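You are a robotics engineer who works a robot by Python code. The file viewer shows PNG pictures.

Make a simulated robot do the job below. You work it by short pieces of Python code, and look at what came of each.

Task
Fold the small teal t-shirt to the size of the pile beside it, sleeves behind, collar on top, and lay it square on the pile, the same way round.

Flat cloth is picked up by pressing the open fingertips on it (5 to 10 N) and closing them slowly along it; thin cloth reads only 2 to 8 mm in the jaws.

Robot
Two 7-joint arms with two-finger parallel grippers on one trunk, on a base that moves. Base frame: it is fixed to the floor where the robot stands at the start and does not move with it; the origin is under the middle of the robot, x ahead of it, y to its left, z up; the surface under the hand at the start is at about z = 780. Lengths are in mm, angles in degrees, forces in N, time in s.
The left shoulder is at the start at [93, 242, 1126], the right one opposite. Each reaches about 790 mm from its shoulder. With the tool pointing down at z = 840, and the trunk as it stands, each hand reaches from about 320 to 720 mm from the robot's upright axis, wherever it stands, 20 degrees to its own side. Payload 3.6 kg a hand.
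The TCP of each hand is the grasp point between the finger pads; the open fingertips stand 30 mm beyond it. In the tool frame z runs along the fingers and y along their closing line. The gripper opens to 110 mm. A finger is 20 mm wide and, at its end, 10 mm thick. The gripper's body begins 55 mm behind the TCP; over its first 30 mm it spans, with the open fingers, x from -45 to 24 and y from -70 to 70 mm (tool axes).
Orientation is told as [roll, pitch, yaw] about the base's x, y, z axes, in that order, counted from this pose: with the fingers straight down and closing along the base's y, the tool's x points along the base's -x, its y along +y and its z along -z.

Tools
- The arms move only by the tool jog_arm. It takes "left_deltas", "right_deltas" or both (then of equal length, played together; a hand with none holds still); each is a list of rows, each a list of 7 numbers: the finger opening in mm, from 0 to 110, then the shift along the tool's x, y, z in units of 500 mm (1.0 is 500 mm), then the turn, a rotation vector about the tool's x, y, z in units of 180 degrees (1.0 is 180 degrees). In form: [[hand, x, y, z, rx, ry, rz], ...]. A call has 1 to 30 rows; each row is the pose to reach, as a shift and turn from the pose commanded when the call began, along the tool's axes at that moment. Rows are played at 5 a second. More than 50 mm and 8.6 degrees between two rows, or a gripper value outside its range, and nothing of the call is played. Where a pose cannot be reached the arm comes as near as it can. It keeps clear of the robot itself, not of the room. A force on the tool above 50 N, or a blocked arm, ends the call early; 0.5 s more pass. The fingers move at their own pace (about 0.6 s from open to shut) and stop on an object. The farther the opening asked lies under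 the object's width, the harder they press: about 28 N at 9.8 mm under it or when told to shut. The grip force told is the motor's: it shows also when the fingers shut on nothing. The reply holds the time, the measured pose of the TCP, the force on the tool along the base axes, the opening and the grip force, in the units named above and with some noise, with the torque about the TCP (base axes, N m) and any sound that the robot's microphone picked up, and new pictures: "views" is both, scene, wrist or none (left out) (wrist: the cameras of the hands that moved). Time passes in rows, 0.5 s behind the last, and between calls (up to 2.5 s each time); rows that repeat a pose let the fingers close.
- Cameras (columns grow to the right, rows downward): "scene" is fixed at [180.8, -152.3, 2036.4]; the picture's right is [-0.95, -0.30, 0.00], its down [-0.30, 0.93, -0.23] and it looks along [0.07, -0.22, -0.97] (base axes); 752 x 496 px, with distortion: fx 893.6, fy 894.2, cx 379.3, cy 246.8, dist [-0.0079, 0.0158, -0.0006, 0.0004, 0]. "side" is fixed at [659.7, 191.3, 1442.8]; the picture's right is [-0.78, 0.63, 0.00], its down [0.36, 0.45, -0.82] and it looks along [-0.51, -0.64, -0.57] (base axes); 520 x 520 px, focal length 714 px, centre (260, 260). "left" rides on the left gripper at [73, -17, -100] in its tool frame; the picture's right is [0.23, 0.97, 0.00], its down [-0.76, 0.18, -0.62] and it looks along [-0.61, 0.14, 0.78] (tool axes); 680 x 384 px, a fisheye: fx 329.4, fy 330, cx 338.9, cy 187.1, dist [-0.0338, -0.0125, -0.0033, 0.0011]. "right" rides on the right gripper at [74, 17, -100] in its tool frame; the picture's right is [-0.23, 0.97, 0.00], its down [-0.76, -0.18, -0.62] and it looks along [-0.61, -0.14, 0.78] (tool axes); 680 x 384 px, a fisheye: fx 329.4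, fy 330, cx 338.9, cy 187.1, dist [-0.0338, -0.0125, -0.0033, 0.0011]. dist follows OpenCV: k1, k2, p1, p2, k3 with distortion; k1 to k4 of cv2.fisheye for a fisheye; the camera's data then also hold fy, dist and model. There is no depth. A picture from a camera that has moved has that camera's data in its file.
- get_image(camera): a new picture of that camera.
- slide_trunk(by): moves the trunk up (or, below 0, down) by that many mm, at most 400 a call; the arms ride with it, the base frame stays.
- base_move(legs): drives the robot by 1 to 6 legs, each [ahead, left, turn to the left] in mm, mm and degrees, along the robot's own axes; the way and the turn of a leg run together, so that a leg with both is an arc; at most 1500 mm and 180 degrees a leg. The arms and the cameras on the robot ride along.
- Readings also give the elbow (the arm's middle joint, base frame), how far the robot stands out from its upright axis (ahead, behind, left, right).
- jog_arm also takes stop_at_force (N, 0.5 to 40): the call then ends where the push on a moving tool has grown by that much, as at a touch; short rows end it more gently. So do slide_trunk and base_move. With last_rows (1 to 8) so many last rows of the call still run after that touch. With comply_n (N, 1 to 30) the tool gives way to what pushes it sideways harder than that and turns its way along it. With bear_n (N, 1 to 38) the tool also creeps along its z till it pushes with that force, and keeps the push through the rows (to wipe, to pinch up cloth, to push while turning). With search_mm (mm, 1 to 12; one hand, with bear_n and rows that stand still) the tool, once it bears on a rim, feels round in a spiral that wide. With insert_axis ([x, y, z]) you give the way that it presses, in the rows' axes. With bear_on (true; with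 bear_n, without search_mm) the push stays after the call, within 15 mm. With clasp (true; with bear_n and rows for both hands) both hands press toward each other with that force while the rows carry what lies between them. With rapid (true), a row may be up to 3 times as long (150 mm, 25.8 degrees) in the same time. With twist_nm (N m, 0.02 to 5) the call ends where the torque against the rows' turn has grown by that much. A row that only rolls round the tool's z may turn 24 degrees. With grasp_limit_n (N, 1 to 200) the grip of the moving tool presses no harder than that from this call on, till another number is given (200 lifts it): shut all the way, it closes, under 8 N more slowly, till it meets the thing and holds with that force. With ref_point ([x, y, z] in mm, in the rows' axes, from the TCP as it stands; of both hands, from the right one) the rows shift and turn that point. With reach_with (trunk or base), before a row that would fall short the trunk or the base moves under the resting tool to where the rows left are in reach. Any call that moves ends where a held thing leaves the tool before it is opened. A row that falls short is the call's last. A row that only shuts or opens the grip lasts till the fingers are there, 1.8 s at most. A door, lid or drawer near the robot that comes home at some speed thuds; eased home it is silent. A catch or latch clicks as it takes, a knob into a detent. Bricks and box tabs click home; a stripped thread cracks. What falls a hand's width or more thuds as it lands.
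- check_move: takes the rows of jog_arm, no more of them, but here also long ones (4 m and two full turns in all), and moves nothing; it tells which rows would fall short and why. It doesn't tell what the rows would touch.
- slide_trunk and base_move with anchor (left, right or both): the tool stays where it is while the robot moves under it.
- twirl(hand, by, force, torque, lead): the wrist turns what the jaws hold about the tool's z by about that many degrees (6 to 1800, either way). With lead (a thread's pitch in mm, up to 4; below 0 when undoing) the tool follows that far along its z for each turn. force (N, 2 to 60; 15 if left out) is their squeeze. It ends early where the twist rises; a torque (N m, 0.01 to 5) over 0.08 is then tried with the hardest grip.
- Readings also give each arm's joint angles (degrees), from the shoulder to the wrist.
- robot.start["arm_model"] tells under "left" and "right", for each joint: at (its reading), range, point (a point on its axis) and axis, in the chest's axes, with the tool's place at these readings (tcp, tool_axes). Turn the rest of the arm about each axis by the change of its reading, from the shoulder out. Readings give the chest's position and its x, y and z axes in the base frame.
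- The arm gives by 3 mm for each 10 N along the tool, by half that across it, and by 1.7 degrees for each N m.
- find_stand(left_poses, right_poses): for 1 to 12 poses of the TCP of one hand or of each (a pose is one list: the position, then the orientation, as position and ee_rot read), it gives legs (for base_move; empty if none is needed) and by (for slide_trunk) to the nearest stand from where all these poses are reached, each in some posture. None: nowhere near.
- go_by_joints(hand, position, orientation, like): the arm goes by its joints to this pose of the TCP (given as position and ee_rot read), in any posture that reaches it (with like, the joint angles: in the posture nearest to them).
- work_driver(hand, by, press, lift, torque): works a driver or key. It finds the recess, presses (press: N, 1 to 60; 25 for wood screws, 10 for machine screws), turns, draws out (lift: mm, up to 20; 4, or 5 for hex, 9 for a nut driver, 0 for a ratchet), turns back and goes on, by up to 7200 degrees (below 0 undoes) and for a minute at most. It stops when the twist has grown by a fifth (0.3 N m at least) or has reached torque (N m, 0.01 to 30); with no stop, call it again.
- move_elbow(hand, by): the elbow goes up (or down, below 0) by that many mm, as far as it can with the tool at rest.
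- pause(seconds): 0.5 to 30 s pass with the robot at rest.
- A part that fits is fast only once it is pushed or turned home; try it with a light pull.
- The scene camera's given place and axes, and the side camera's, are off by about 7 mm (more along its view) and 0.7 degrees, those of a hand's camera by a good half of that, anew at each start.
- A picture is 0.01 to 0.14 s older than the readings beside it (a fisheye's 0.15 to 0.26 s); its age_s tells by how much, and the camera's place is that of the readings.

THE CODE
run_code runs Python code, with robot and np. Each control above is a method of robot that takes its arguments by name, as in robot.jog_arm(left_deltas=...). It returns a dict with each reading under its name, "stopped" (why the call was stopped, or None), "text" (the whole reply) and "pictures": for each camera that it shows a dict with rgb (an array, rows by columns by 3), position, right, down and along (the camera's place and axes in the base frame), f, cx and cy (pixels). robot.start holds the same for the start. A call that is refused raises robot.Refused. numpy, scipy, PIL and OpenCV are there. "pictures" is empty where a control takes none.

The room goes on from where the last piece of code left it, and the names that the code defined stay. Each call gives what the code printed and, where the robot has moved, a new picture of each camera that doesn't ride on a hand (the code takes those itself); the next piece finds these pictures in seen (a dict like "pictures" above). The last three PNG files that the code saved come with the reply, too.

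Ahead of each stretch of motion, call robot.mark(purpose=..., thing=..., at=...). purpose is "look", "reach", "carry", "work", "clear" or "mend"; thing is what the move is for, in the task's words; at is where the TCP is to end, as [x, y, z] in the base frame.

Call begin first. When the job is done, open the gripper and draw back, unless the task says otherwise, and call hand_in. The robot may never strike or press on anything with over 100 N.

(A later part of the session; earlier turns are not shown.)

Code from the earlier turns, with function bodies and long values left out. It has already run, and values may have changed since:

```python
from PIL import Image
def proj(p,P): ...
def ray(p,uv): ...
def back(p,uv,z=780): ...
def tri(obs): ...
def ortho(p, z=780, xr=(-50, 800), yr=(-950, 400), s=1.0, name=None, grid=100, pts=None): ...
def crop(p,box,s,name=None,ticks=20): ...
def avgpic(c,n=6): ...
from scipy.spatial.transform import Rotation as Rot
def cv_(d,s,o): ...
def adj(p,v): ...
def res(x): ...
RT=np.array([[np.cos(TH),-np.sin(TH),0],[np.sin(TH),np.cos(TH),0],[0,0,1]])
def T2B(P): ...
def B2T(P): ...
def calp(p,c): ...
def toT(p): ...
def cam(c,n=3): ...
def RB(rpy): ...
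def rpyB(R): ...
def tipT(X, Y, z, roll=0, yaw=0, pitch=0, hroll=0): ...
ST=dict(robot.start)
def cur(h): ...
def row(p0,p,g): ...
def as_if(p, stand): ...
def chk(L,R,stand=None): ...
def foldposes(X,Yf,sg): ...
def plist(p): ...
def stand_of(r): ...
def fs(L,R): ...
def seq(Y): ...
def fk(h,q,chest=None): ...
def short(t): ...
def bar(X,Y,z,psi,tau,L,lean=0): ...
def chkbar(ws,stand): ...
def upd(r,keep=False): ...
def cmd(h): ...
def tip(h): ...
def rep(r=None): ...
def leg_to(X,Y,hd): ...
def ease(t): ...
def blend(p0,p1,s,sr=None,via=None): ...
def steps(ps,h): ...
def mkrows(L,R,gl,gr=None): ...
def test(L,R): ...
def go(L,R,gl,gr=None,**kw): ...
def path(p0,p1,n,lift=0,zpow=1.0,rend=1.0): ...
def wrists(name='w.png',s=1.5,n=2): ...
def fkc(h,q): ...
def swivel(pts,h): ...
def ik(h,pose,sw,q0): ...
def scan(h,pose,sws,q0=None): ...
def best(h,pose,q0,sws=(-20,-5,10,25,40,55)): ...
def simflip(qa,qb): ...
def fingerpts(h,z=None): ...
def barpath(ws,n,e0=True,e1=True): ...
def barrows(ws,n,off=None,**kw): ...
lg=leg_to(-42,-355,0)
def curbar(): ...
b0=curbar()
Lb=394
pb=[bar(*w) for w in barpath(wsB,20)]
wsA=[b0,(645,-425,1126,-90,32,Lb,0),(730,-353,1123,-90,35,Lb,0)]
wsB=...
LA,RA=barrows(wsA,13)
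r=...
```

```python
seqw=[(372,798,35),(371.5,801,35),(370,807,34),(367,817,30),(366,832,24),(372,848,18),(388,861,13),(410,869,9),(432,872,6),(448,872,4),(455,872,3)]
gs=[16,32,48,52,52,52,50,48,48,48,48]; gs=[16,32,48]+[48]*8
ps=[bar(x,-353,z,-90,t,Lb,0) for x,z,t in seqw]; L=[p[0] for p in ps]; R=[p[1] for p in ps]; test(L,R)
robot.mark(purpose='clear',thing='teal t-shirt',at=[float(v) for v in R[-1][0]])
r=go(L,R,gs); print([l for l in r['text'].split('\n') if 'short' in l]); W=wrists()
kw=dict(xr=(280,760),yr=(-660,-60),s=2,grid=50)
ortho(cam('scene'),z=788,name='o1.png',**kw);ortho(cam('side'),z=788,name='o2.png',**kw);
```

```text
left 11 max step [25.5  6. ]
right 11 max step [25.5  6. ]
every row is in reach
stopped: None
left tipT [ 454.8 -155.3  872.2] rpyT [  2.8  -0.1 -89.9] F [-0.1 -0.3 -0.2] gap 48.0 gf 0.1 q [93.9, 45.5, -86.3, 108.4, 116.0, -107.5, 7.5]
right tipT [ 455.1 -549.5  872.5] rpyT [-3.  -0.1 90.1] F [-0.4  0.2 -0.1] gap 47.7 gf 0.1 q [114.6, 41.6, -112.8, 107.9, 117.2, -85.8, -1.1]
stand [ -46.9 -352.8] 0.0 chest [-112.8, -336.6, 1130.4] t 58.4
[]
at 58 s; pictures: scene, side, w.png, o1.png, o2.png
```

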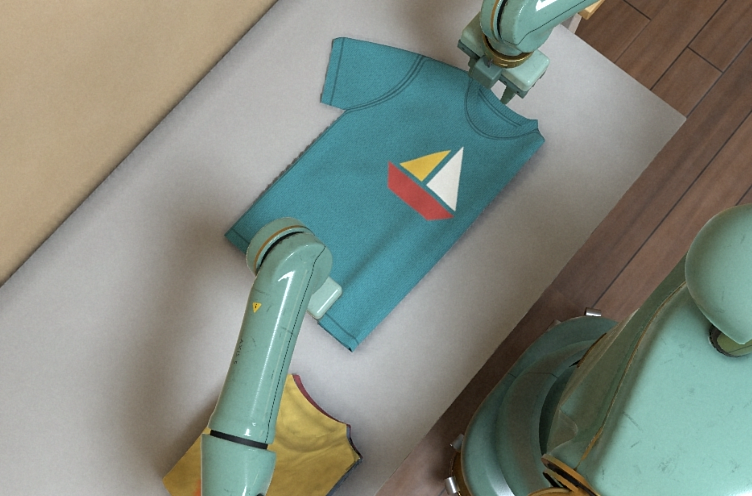

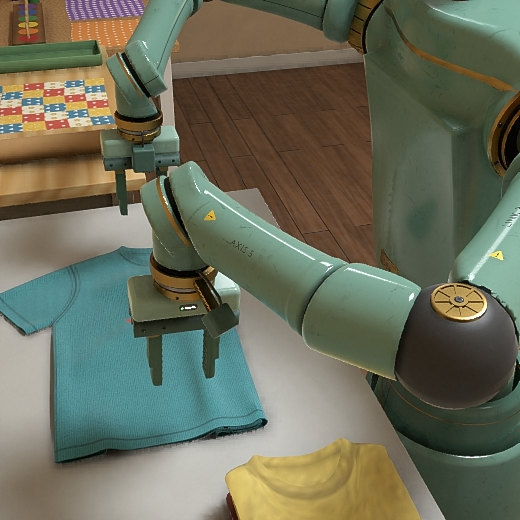

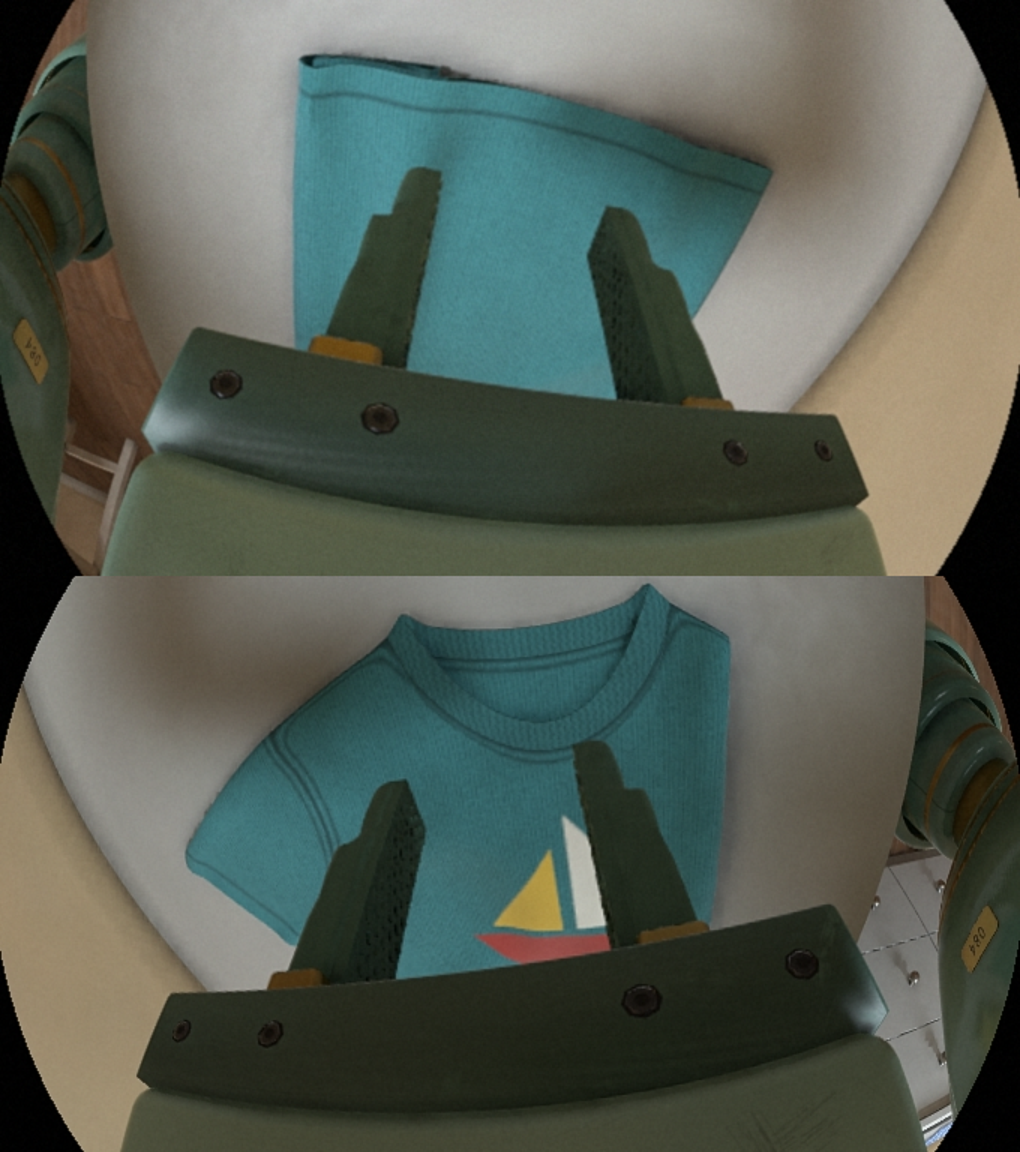

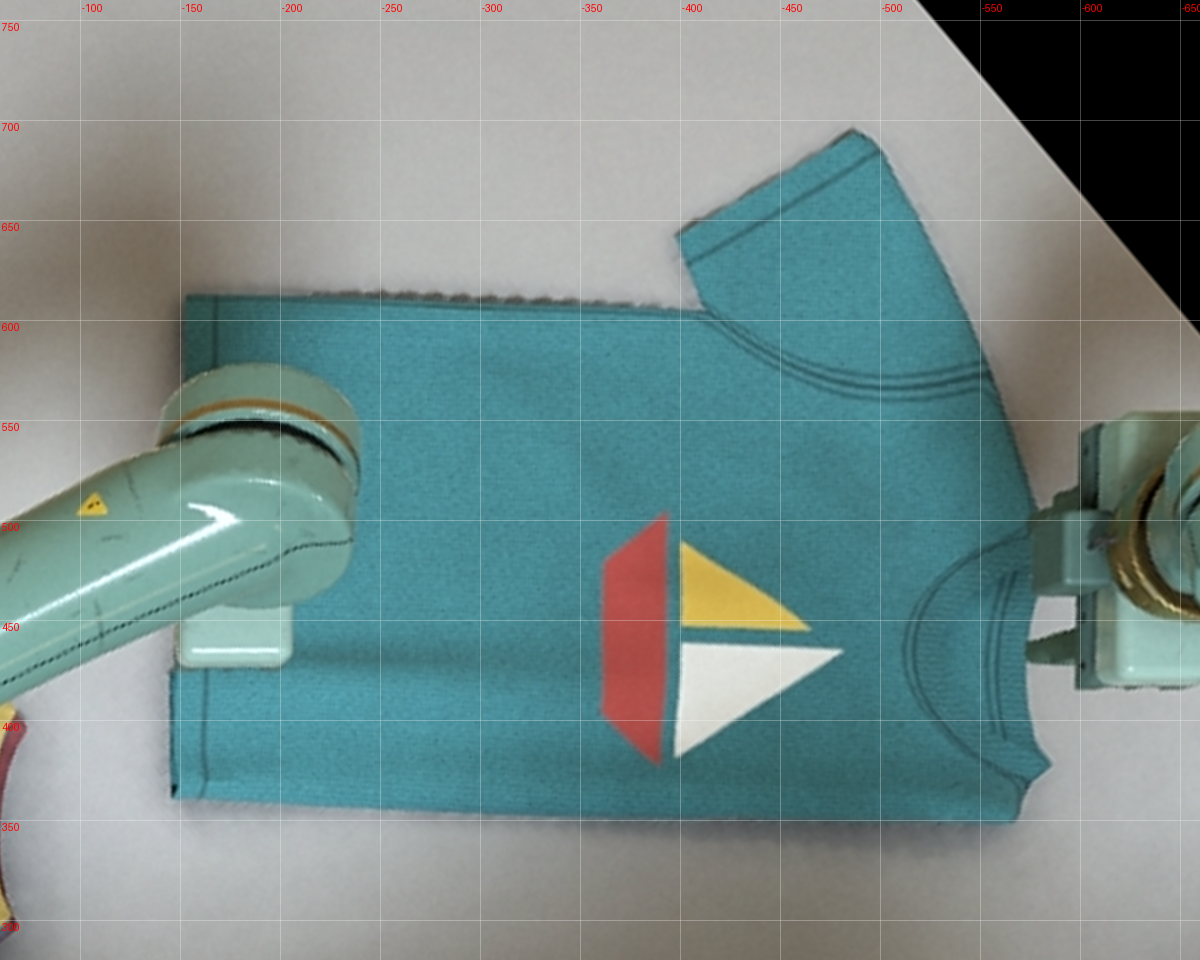

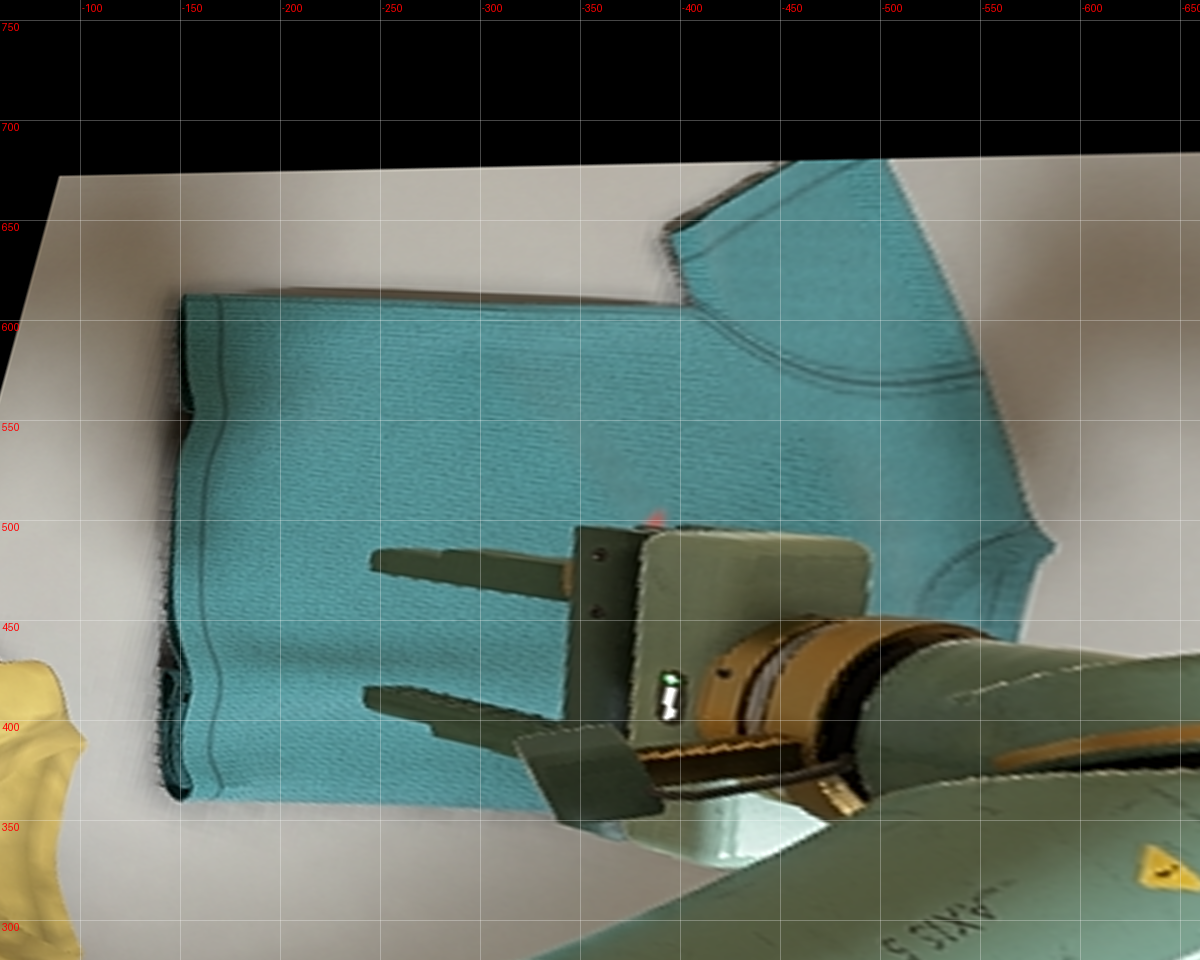

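```python
gL,gR=bar(533.5,-355,800,-91.9,0,382,0)
robot.mark(purpose='reach',thing='teal t-shirt',at=[float(v) for v in gR[0]])
r=robot.base_move(legs=[[42.0,0.0,0.0]]); upd(r); rep(r)
L=path(cmd('left'),gL,6,zpow=1.2); R=path(cmd('right'),gR,6,zpow=1.2); test(L,R)
r=go(L,R,48); W=wrists()
# tie each hand camera to its own fingers: turn it so that the fingertip corners fall where they are seen
FSEEN={'left':np.array([[441.5,171],[607,206],[587,254]])/1.5-0.17,'right':np.array([[408,781-576],[425,830-576],[575,744-576]])/1.5-0.17}
FLOC={'left':[(10,-24,30),(10,24,30),(-10,24,30)],'right':[(10,-24,30),(-10,-24,30),(10,24,30)]}
for h in('left','right'):
    p,Rr=cur(h); P=np.array([p+Rr@np.array(v) for v in FLOC[h]])
    print(h,'raw',np.round(proj(W[h],P)-FSEEN[h],1).tolist(),'cal',np.round(proj(calp(W[h],h),P)-FSEEN[h],1).tolist())
ortho(toT(W['left']),z=785,xr=(330,640),yr=(-260,-110),s=3,grid=20,name='o1.png',pts=fingerpts('left'));ortho(toT(W['right']),z=785,xr=(330,640),yr=(-620,-470),s=3,grid=20,name='o2.png',pts=fingerpts('right'))
Image.fromarray(np.hstack([np.array(Image.open('o1.png')),np.array(Image.open('o2.png'))])).save('o3.png')
import os; os.remove('o1.png'); os.remove('o2.png')
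```

```text
stopped: None
left tipT [ 495.5 -156.5  873. ] rpyT [  3.1   0.  -90. ] F [-0.2 -0.6 -0.2] gap 48.0 gf 0.1 q [93.9, 45.5, -86.3, 108.6, 115.8, -107.5, 7.6]
right tipT [ 495.1 -550.3  873.5] rpyT [-3.3 -0.1 90. ] F [-0.6  0.1 -0.3] gap 47.7 gf 0.1 q [114.6, 41.7, -112.8, 108.1, 116.9, -85.8, -0.9]
stand [  -4.5 -350.8] -0.4 chest [-75.9, -352.9, 1130.3] t 59.7
left 6 max step [22.4  0.7]
right 6 max step [21.2  0.7]
every row is in reach
stopped: None
left tipT [ 540.3 -164.1  799.2] rpyT [  0.    0.1 -92.1] F [-0.1 -0.4 -0.1] gap 48.0 gf 0.0 q [85.2, 36.9, -85.4, 90.3, 108.5, -102.2, -6.5]
right tipT [ 527.9 -546.2  799. ] rpyT [ 0.1  0.  88.1] F [0.  0.  0.1] gap 47.7 gf 0.1 q [103.6, 35.1, -112.4, 92.9, 113.8, -81.3, -7.9]
stand [  -4.6 -350.8] -0.4 chest [-75.1, -353.4, 1130.3] t 61.5
left raw [[-2.9, -5.0], [-8.1, -6.3], [-7.8, -3.2]] cal [[8.6, -3.5], [1.1, -4.9], [1.2, -2.5]]
right raw [[11.2, -6.2], [12.7, -3.9], [4.3, -3.3]] cal [[1.6, 3.3], [3.6, 5.6], [-3.8, 6.5]]
at 62 s; pictures: scene, side, w.png, o3.png
```

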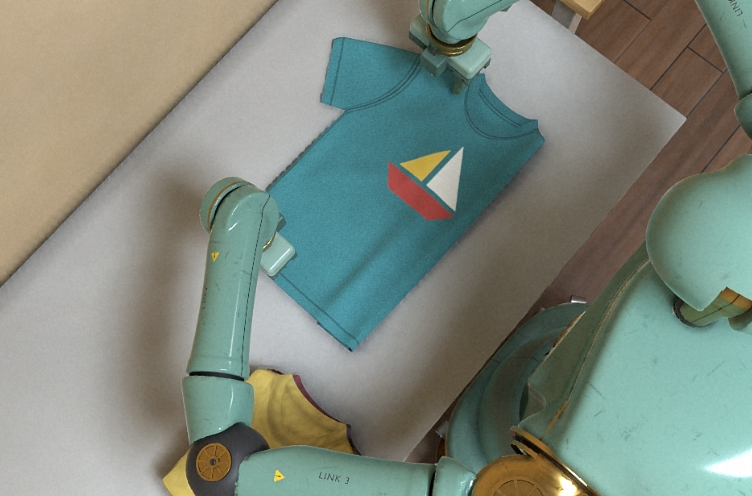

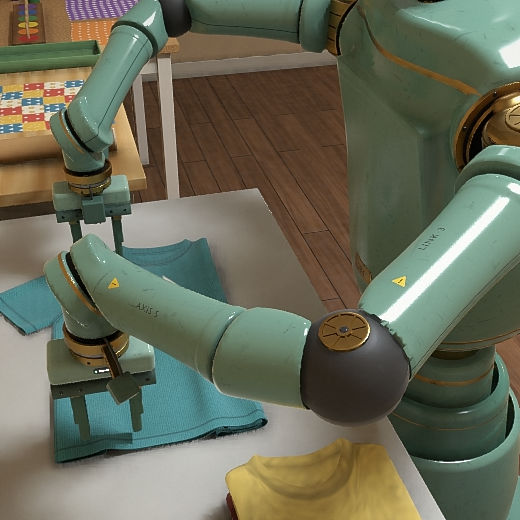

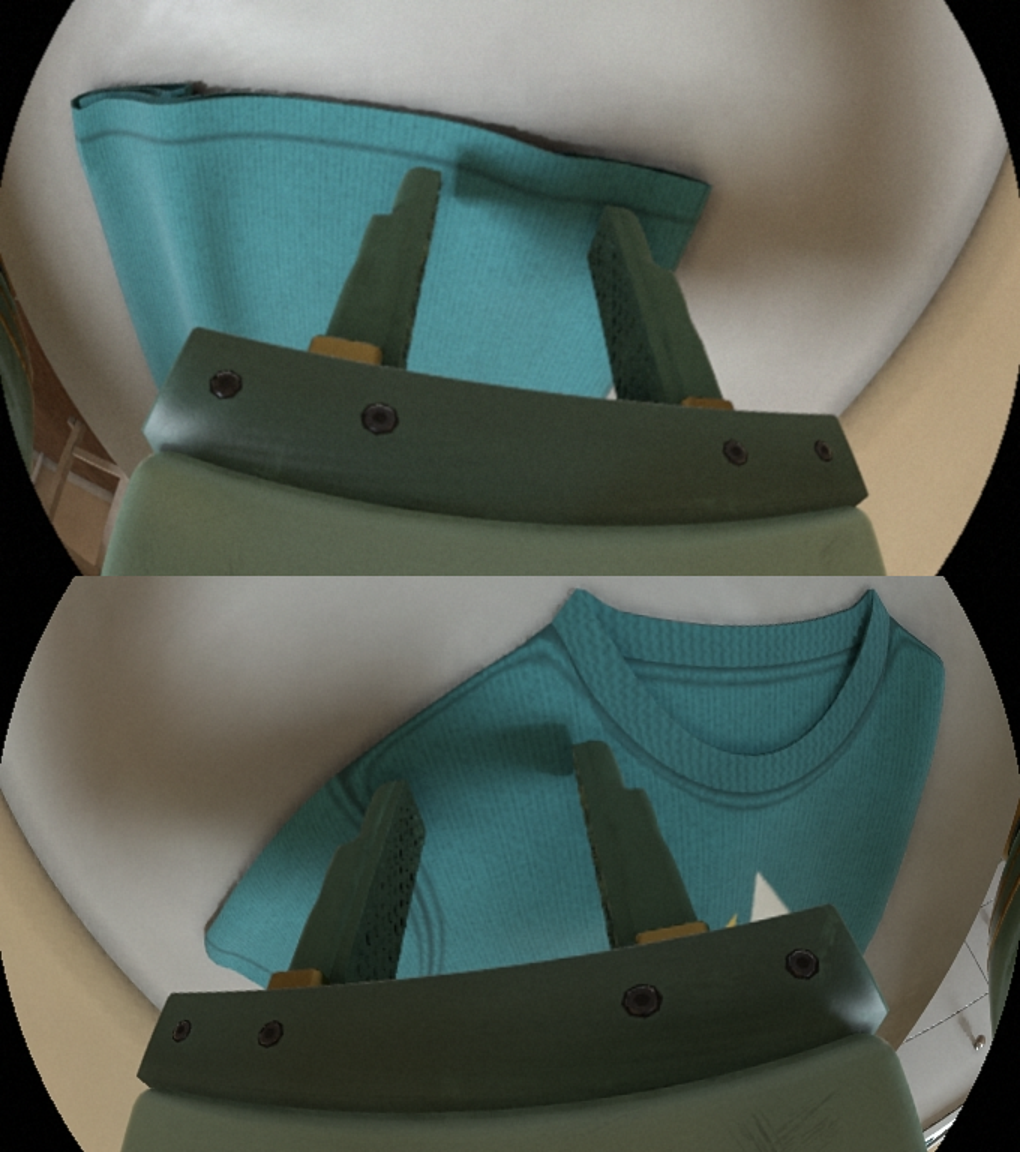

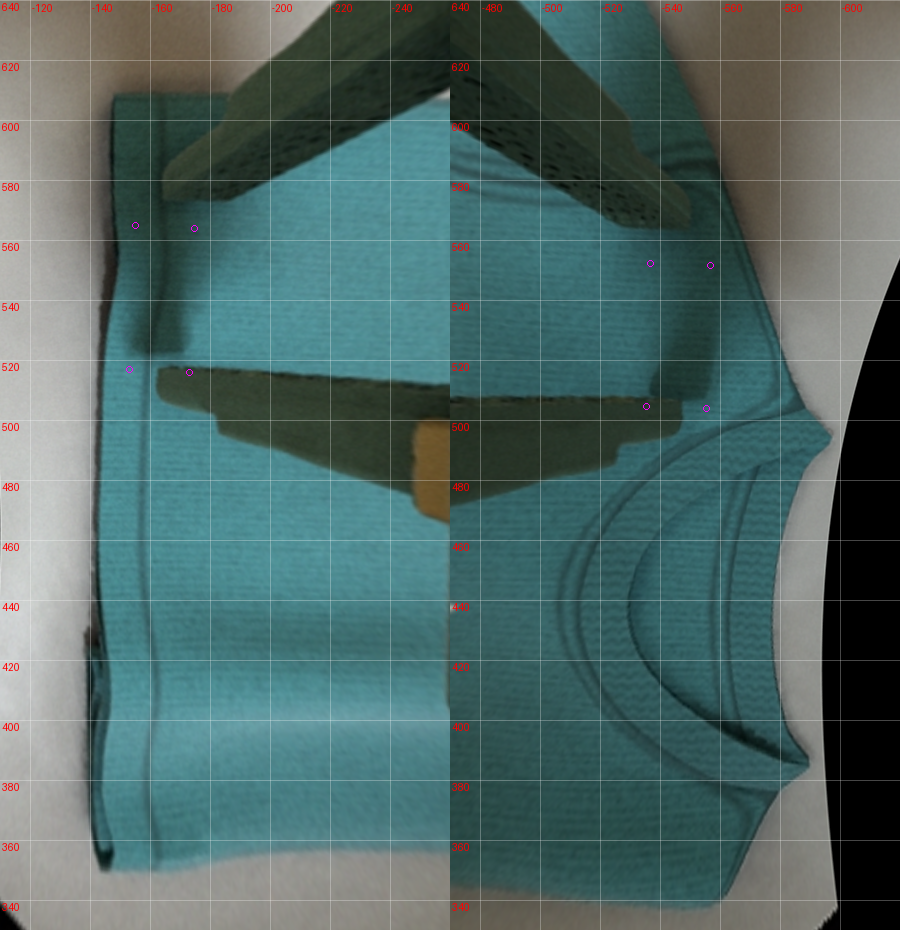

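```python
gL=tipT(535.5,-161,788,yaw=-92); gR=tipT(530.5,-549,789,yaw=88)
L=path(cmd('left'),gL,3)+[gL]*6; R=path(cmd('right'),gR,3)+[gR]*6
robot.mark(purpose='reach',thing='teal t-shirt',at=[float(v) for v in gR[0]-[0,0,7]])
r=go(L,R,48,bear_n=7)
if min(ST['left_force'][2],ST['right_force'][2])>5:
    gs=[45,42,39,36,33,30,27,24,21,18,15,12,0,0,0]
    ds=[(48-max(g,4))/2 for g in gs]
    robot.mark(purpose='work',thing='teal t-shirt',at=[float(v) for v in cur('right')[0]+T2B([-22,0,0])])
    r=robot.jog_arm(left_deltas=[[g,0,-d/500,0,0,0,0] for g,d in zip(gs,ds)],right_deltas=[[g,0,d/500,0,0,0,0] for g,d in zip(gs,ds)],bear_n=7); upd(r); rep(r)
W=wrists()
kw=dict(xr=(280,760),yr=(-660,-60),s=2,grid=50)
ortho(cam('scene'),z=788,name='o1.png',**kw);
```

```text
stopped: None
left tipT [ 536.1 -161.1  777.3] rpyT [ -0.1   0.2 -92.1] F [-0.4  0.2  5.5] gap 48.0 gf 0.0 q [82.5, 37.0, -85.5, 89.6, 105.4, -99.9, -8.1]
right tipT [ 530.9 -549.   782.6] rpyT [-0.1  0.  88.2] F [-1.1  0.1  7.7] gap 47.7 gf 0.1 q [101.2, 34.7, -112.2, 90.7, 111.9, -79.8, -9.5]
stand [  -4.6 -350.8] -0.4 chest [-76.2, -352.8, 1130.4] t 63.7
stopped: None
left tipT [ 514.7 -160.5  777.3] rpyT [  0.    0.1 -91.9] F [ 1.8 -1.2  5.5] gap 4.3 gf 6.9 q [82.1, 39.7, -86.2, 95.6, 104.7, -99.6, -4.5]
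right tipT [ 510.3 -548.1  782.7] rpyT [-0.3 -0.2 88.1] F [1.5 0.4 8.1] gap 5.0 gf 6.4 q [101.8, 36.9, -112.9, 96.7, 109.5, -79.2, -5.6]
stand [  -4.6 -350.8] -0.4 chest [-75.9, -353.0, 1130.4] t 67.0
at 67 s; pictures: scene, side, w.png, o1.png
```

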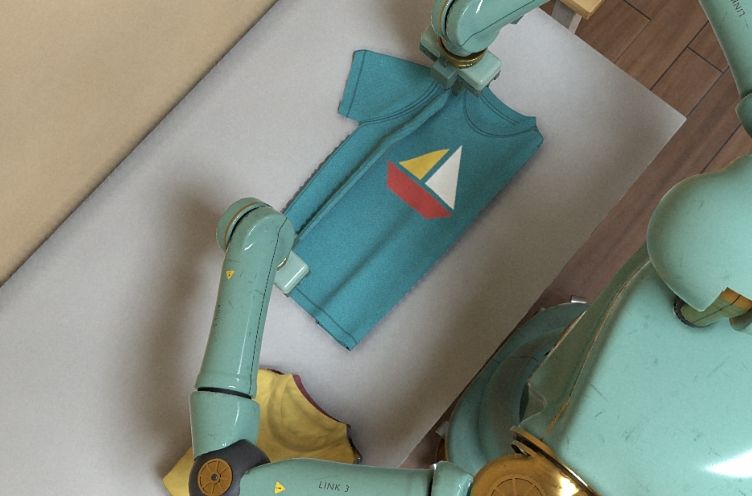

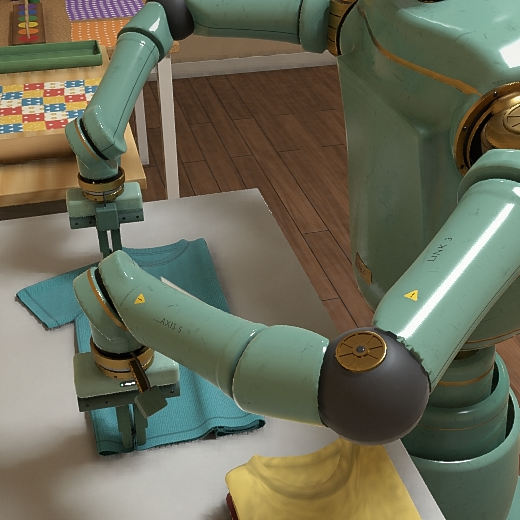

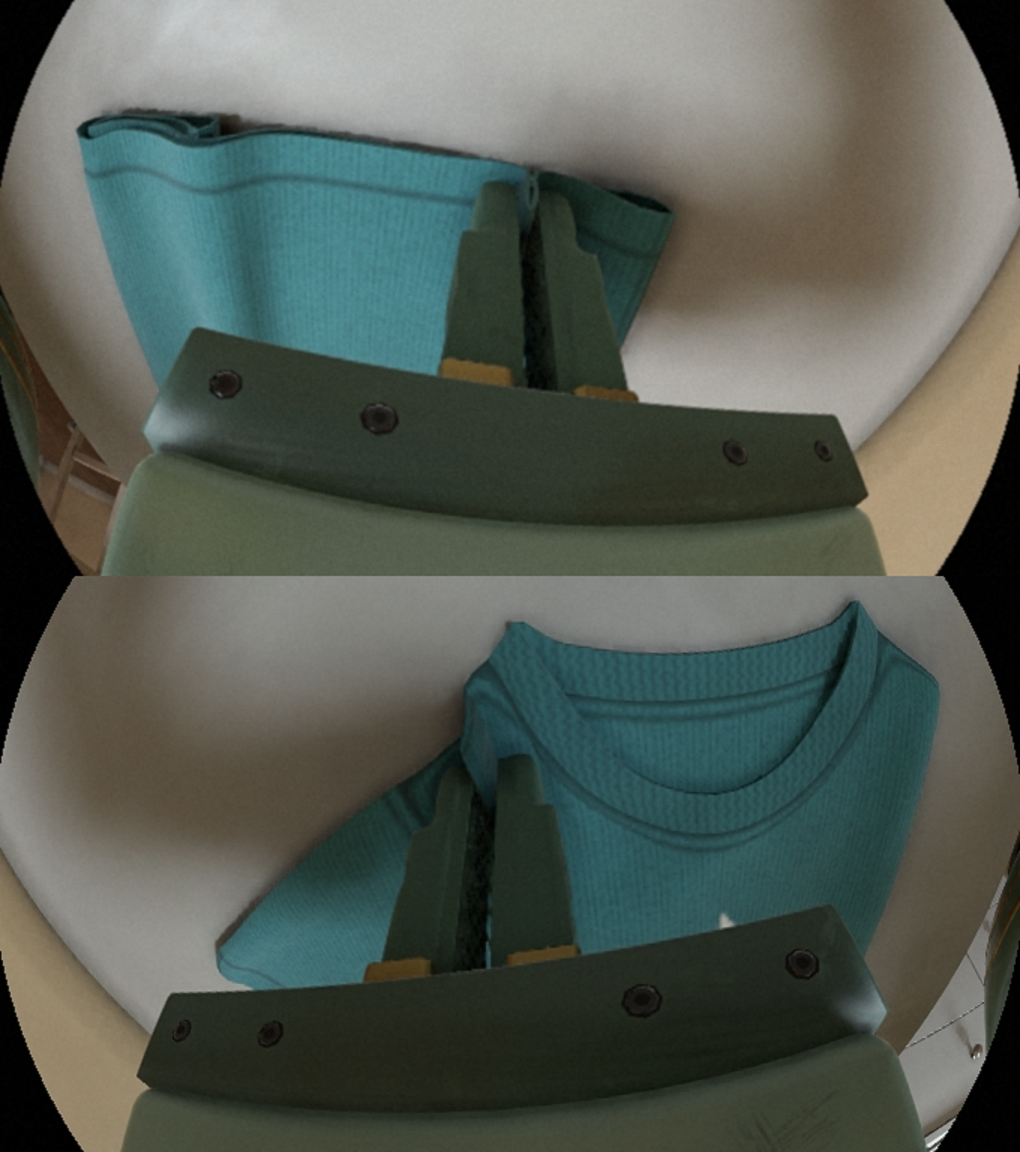

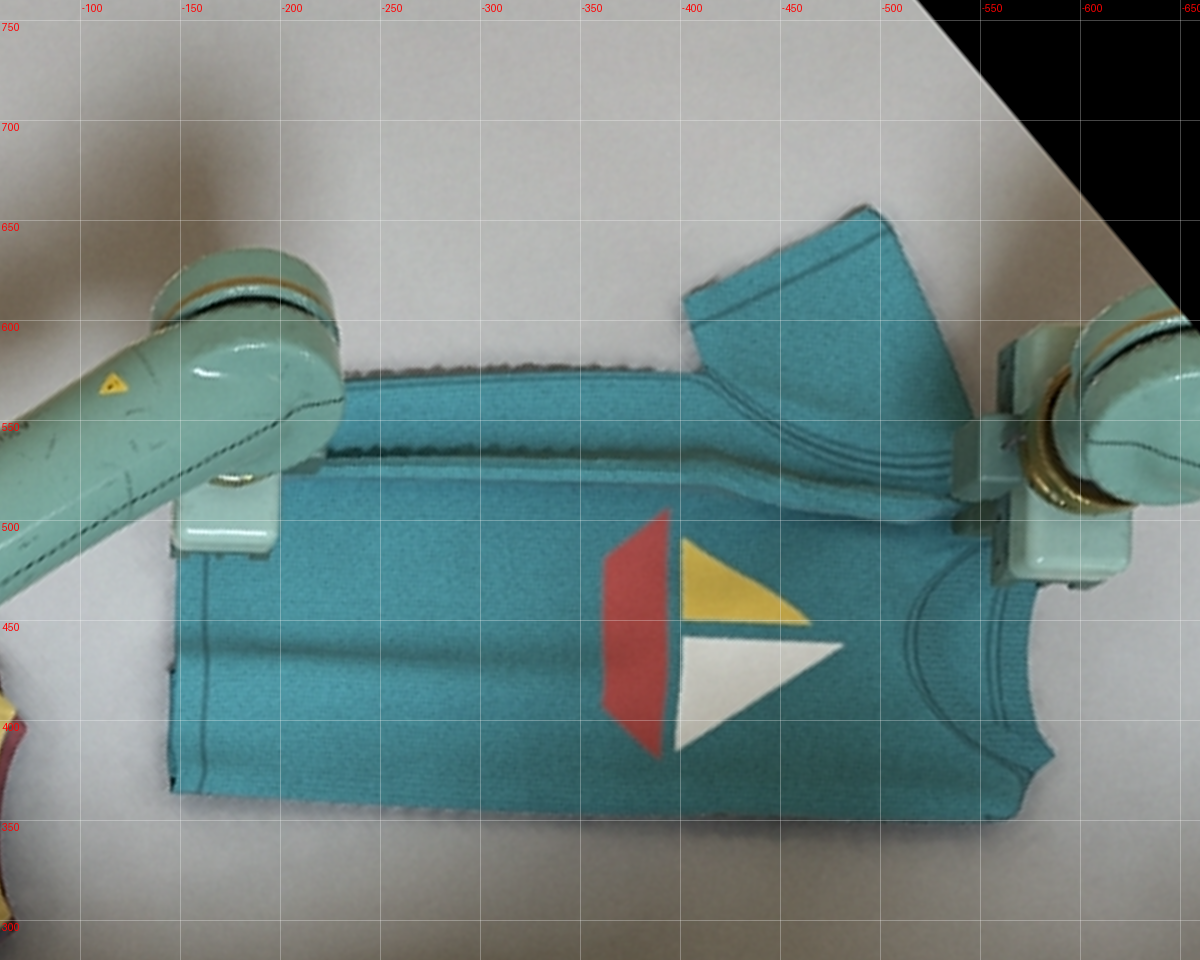

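```python
b0=curbar(); print(np.round(b0,1)); Yc=b0[1]; ps2=-90.7; L2=388.5
ws=[(b0[0],Yc,b0[2],b0[3],0,b0[5],0),(507,Yc,800,ps2,0,L2,0),(480,Yc,843,ps2,-2,L2,0),(440,Yc,888,ps2,-5,L2,0),(398,Yc,924,ps2,-8,L2,0),(364,Yc,942,ps2,-10,L2,0)]
def barrows2(ws,n,**kw):
    L,R=barrows(ws,n,**kw); return L,R
L,R=barrows(ws,16); 
wsD=[ws[-1],(388,Yc,927,ps2,-14,L2,0),(421,Yc,897,ps2,-21,L2,0),(456,Yc,862,ps2,-29,L2,0),(488,Yc,828,ps2,-35,L2,0),(512,Yc,800,ps2,-37,L2,0)]
pb=[bar(*w) for w in barpath(wsD,12)]
test(L+[p[0] for p in pb],R+[p[1] for p in pb])
robot.mark(purpose='work',thing='teal t-shirt',at=[float(v) for v in R[-1][0]])
r=go(L,R,0); print([l for l in r['text'].split('\n') if 'short' in l]); W=wrists()
crop(avgpic('side'),(60,200,340,480),4,'c1.png');
```

```text
[ 512.5 -354.3  780.   -90.7    0.   387.7    0. ]
left 28 max step [21.3  3.2]
right 28 max step [21.3  3.2]
every row is in reach
stopped: None
left tipT [ 365.9 -159.3  939.1] rpyT [-10.   -0.2 -90.6] F [-0.2 -1.2 -0.1] gap 4.3 gf 7.2 q [107.7, 51.9, -90.7, 127.5, 142.9, -114.2, 23.4]
right tipT [ 361.6 -548.5  940. ] rpyT [10.4 -0.1 89. ] F [ 0.   0.7 -0.2] gap 4.7 gf 6.0 q [127.1, 48.4, -112.8, 127.5, 140.7, -96.3, 12.3]
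stand [  -4.6 -350.8] -0.4 chest [-75.0, -353.3, 1130.1] t 70.5
[]
at 72 s; pictures: scene, side, w.png, c1.png
```

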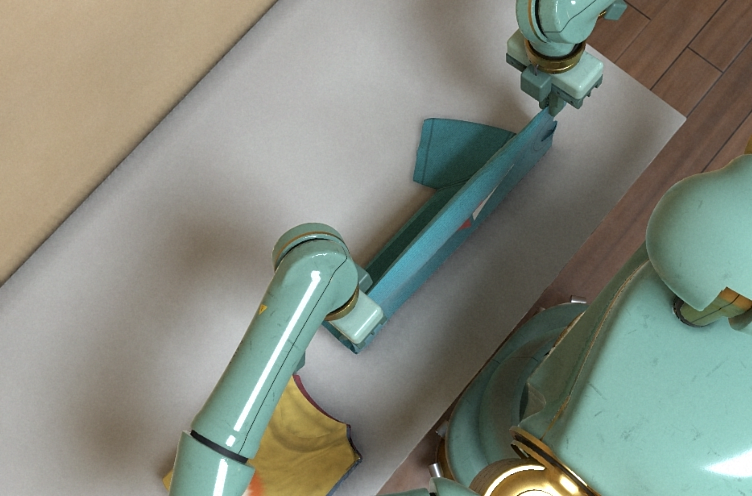

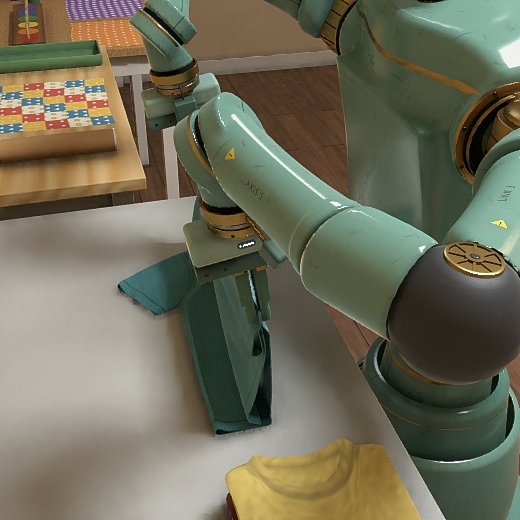

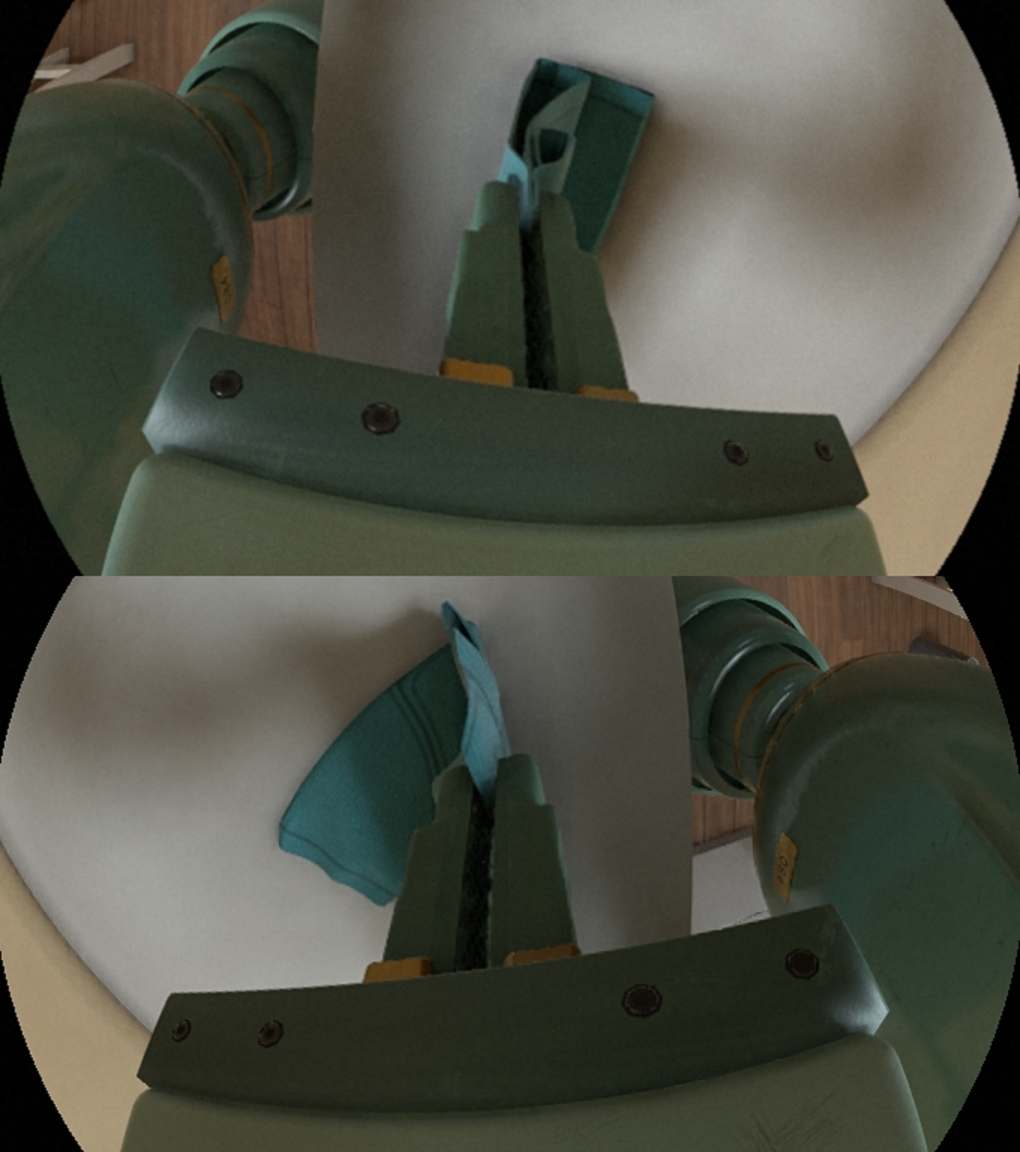

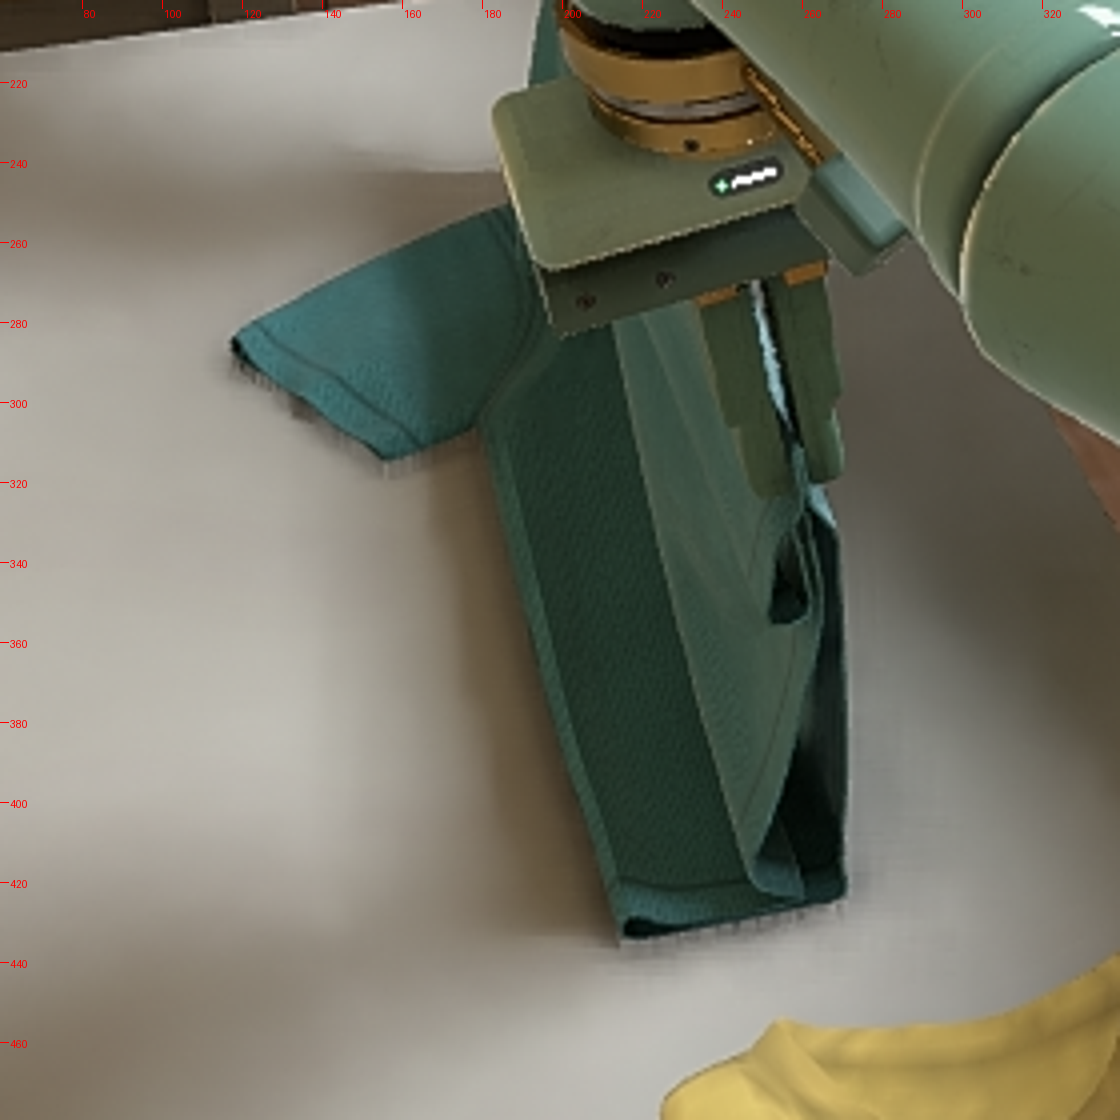

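```python
crop(avgpic('scene'),(310,80,600,370),4,'c1.png')
L,R=barrows(wsD,18)
robot.mark(purpose='work',thing='teal t-shirt',at=[float(v) for v in R[-1][0]])
r=go(L,R,0); print([l for l in r['text'].split('\n') if 'short' in l]); W=wrists()
ortho(cam('scene'),z=790,name='o1.png',**kw);
```

```text
stopped: None
left tipT [ 513.2 -159.2  797.3] rpyT [-37.   -0.2 -91.1] F [-0.2 -0.6  0. ] gap 4.3 gf 6.8 q [88.9, 16.5, -97.4, 44.0, 157.0, -135.3, -11.8]
right tipT [ 508.  -548.6  797.5] rpyT [37.2  0.1 89. ] F [-0.2  0.1  0.1] gap 4.7 gf 5.8 q [90.6, 16.2, -102.2, 45.0, 159.4, -131.6, -12.5]
stand [  -4.6 -350.8] -0.4 chest [-75.4, -353.1, 1130.9] t 76.1
[]
at 76 s; pictures: scene, side, c1.png, w.png, o1.png
```

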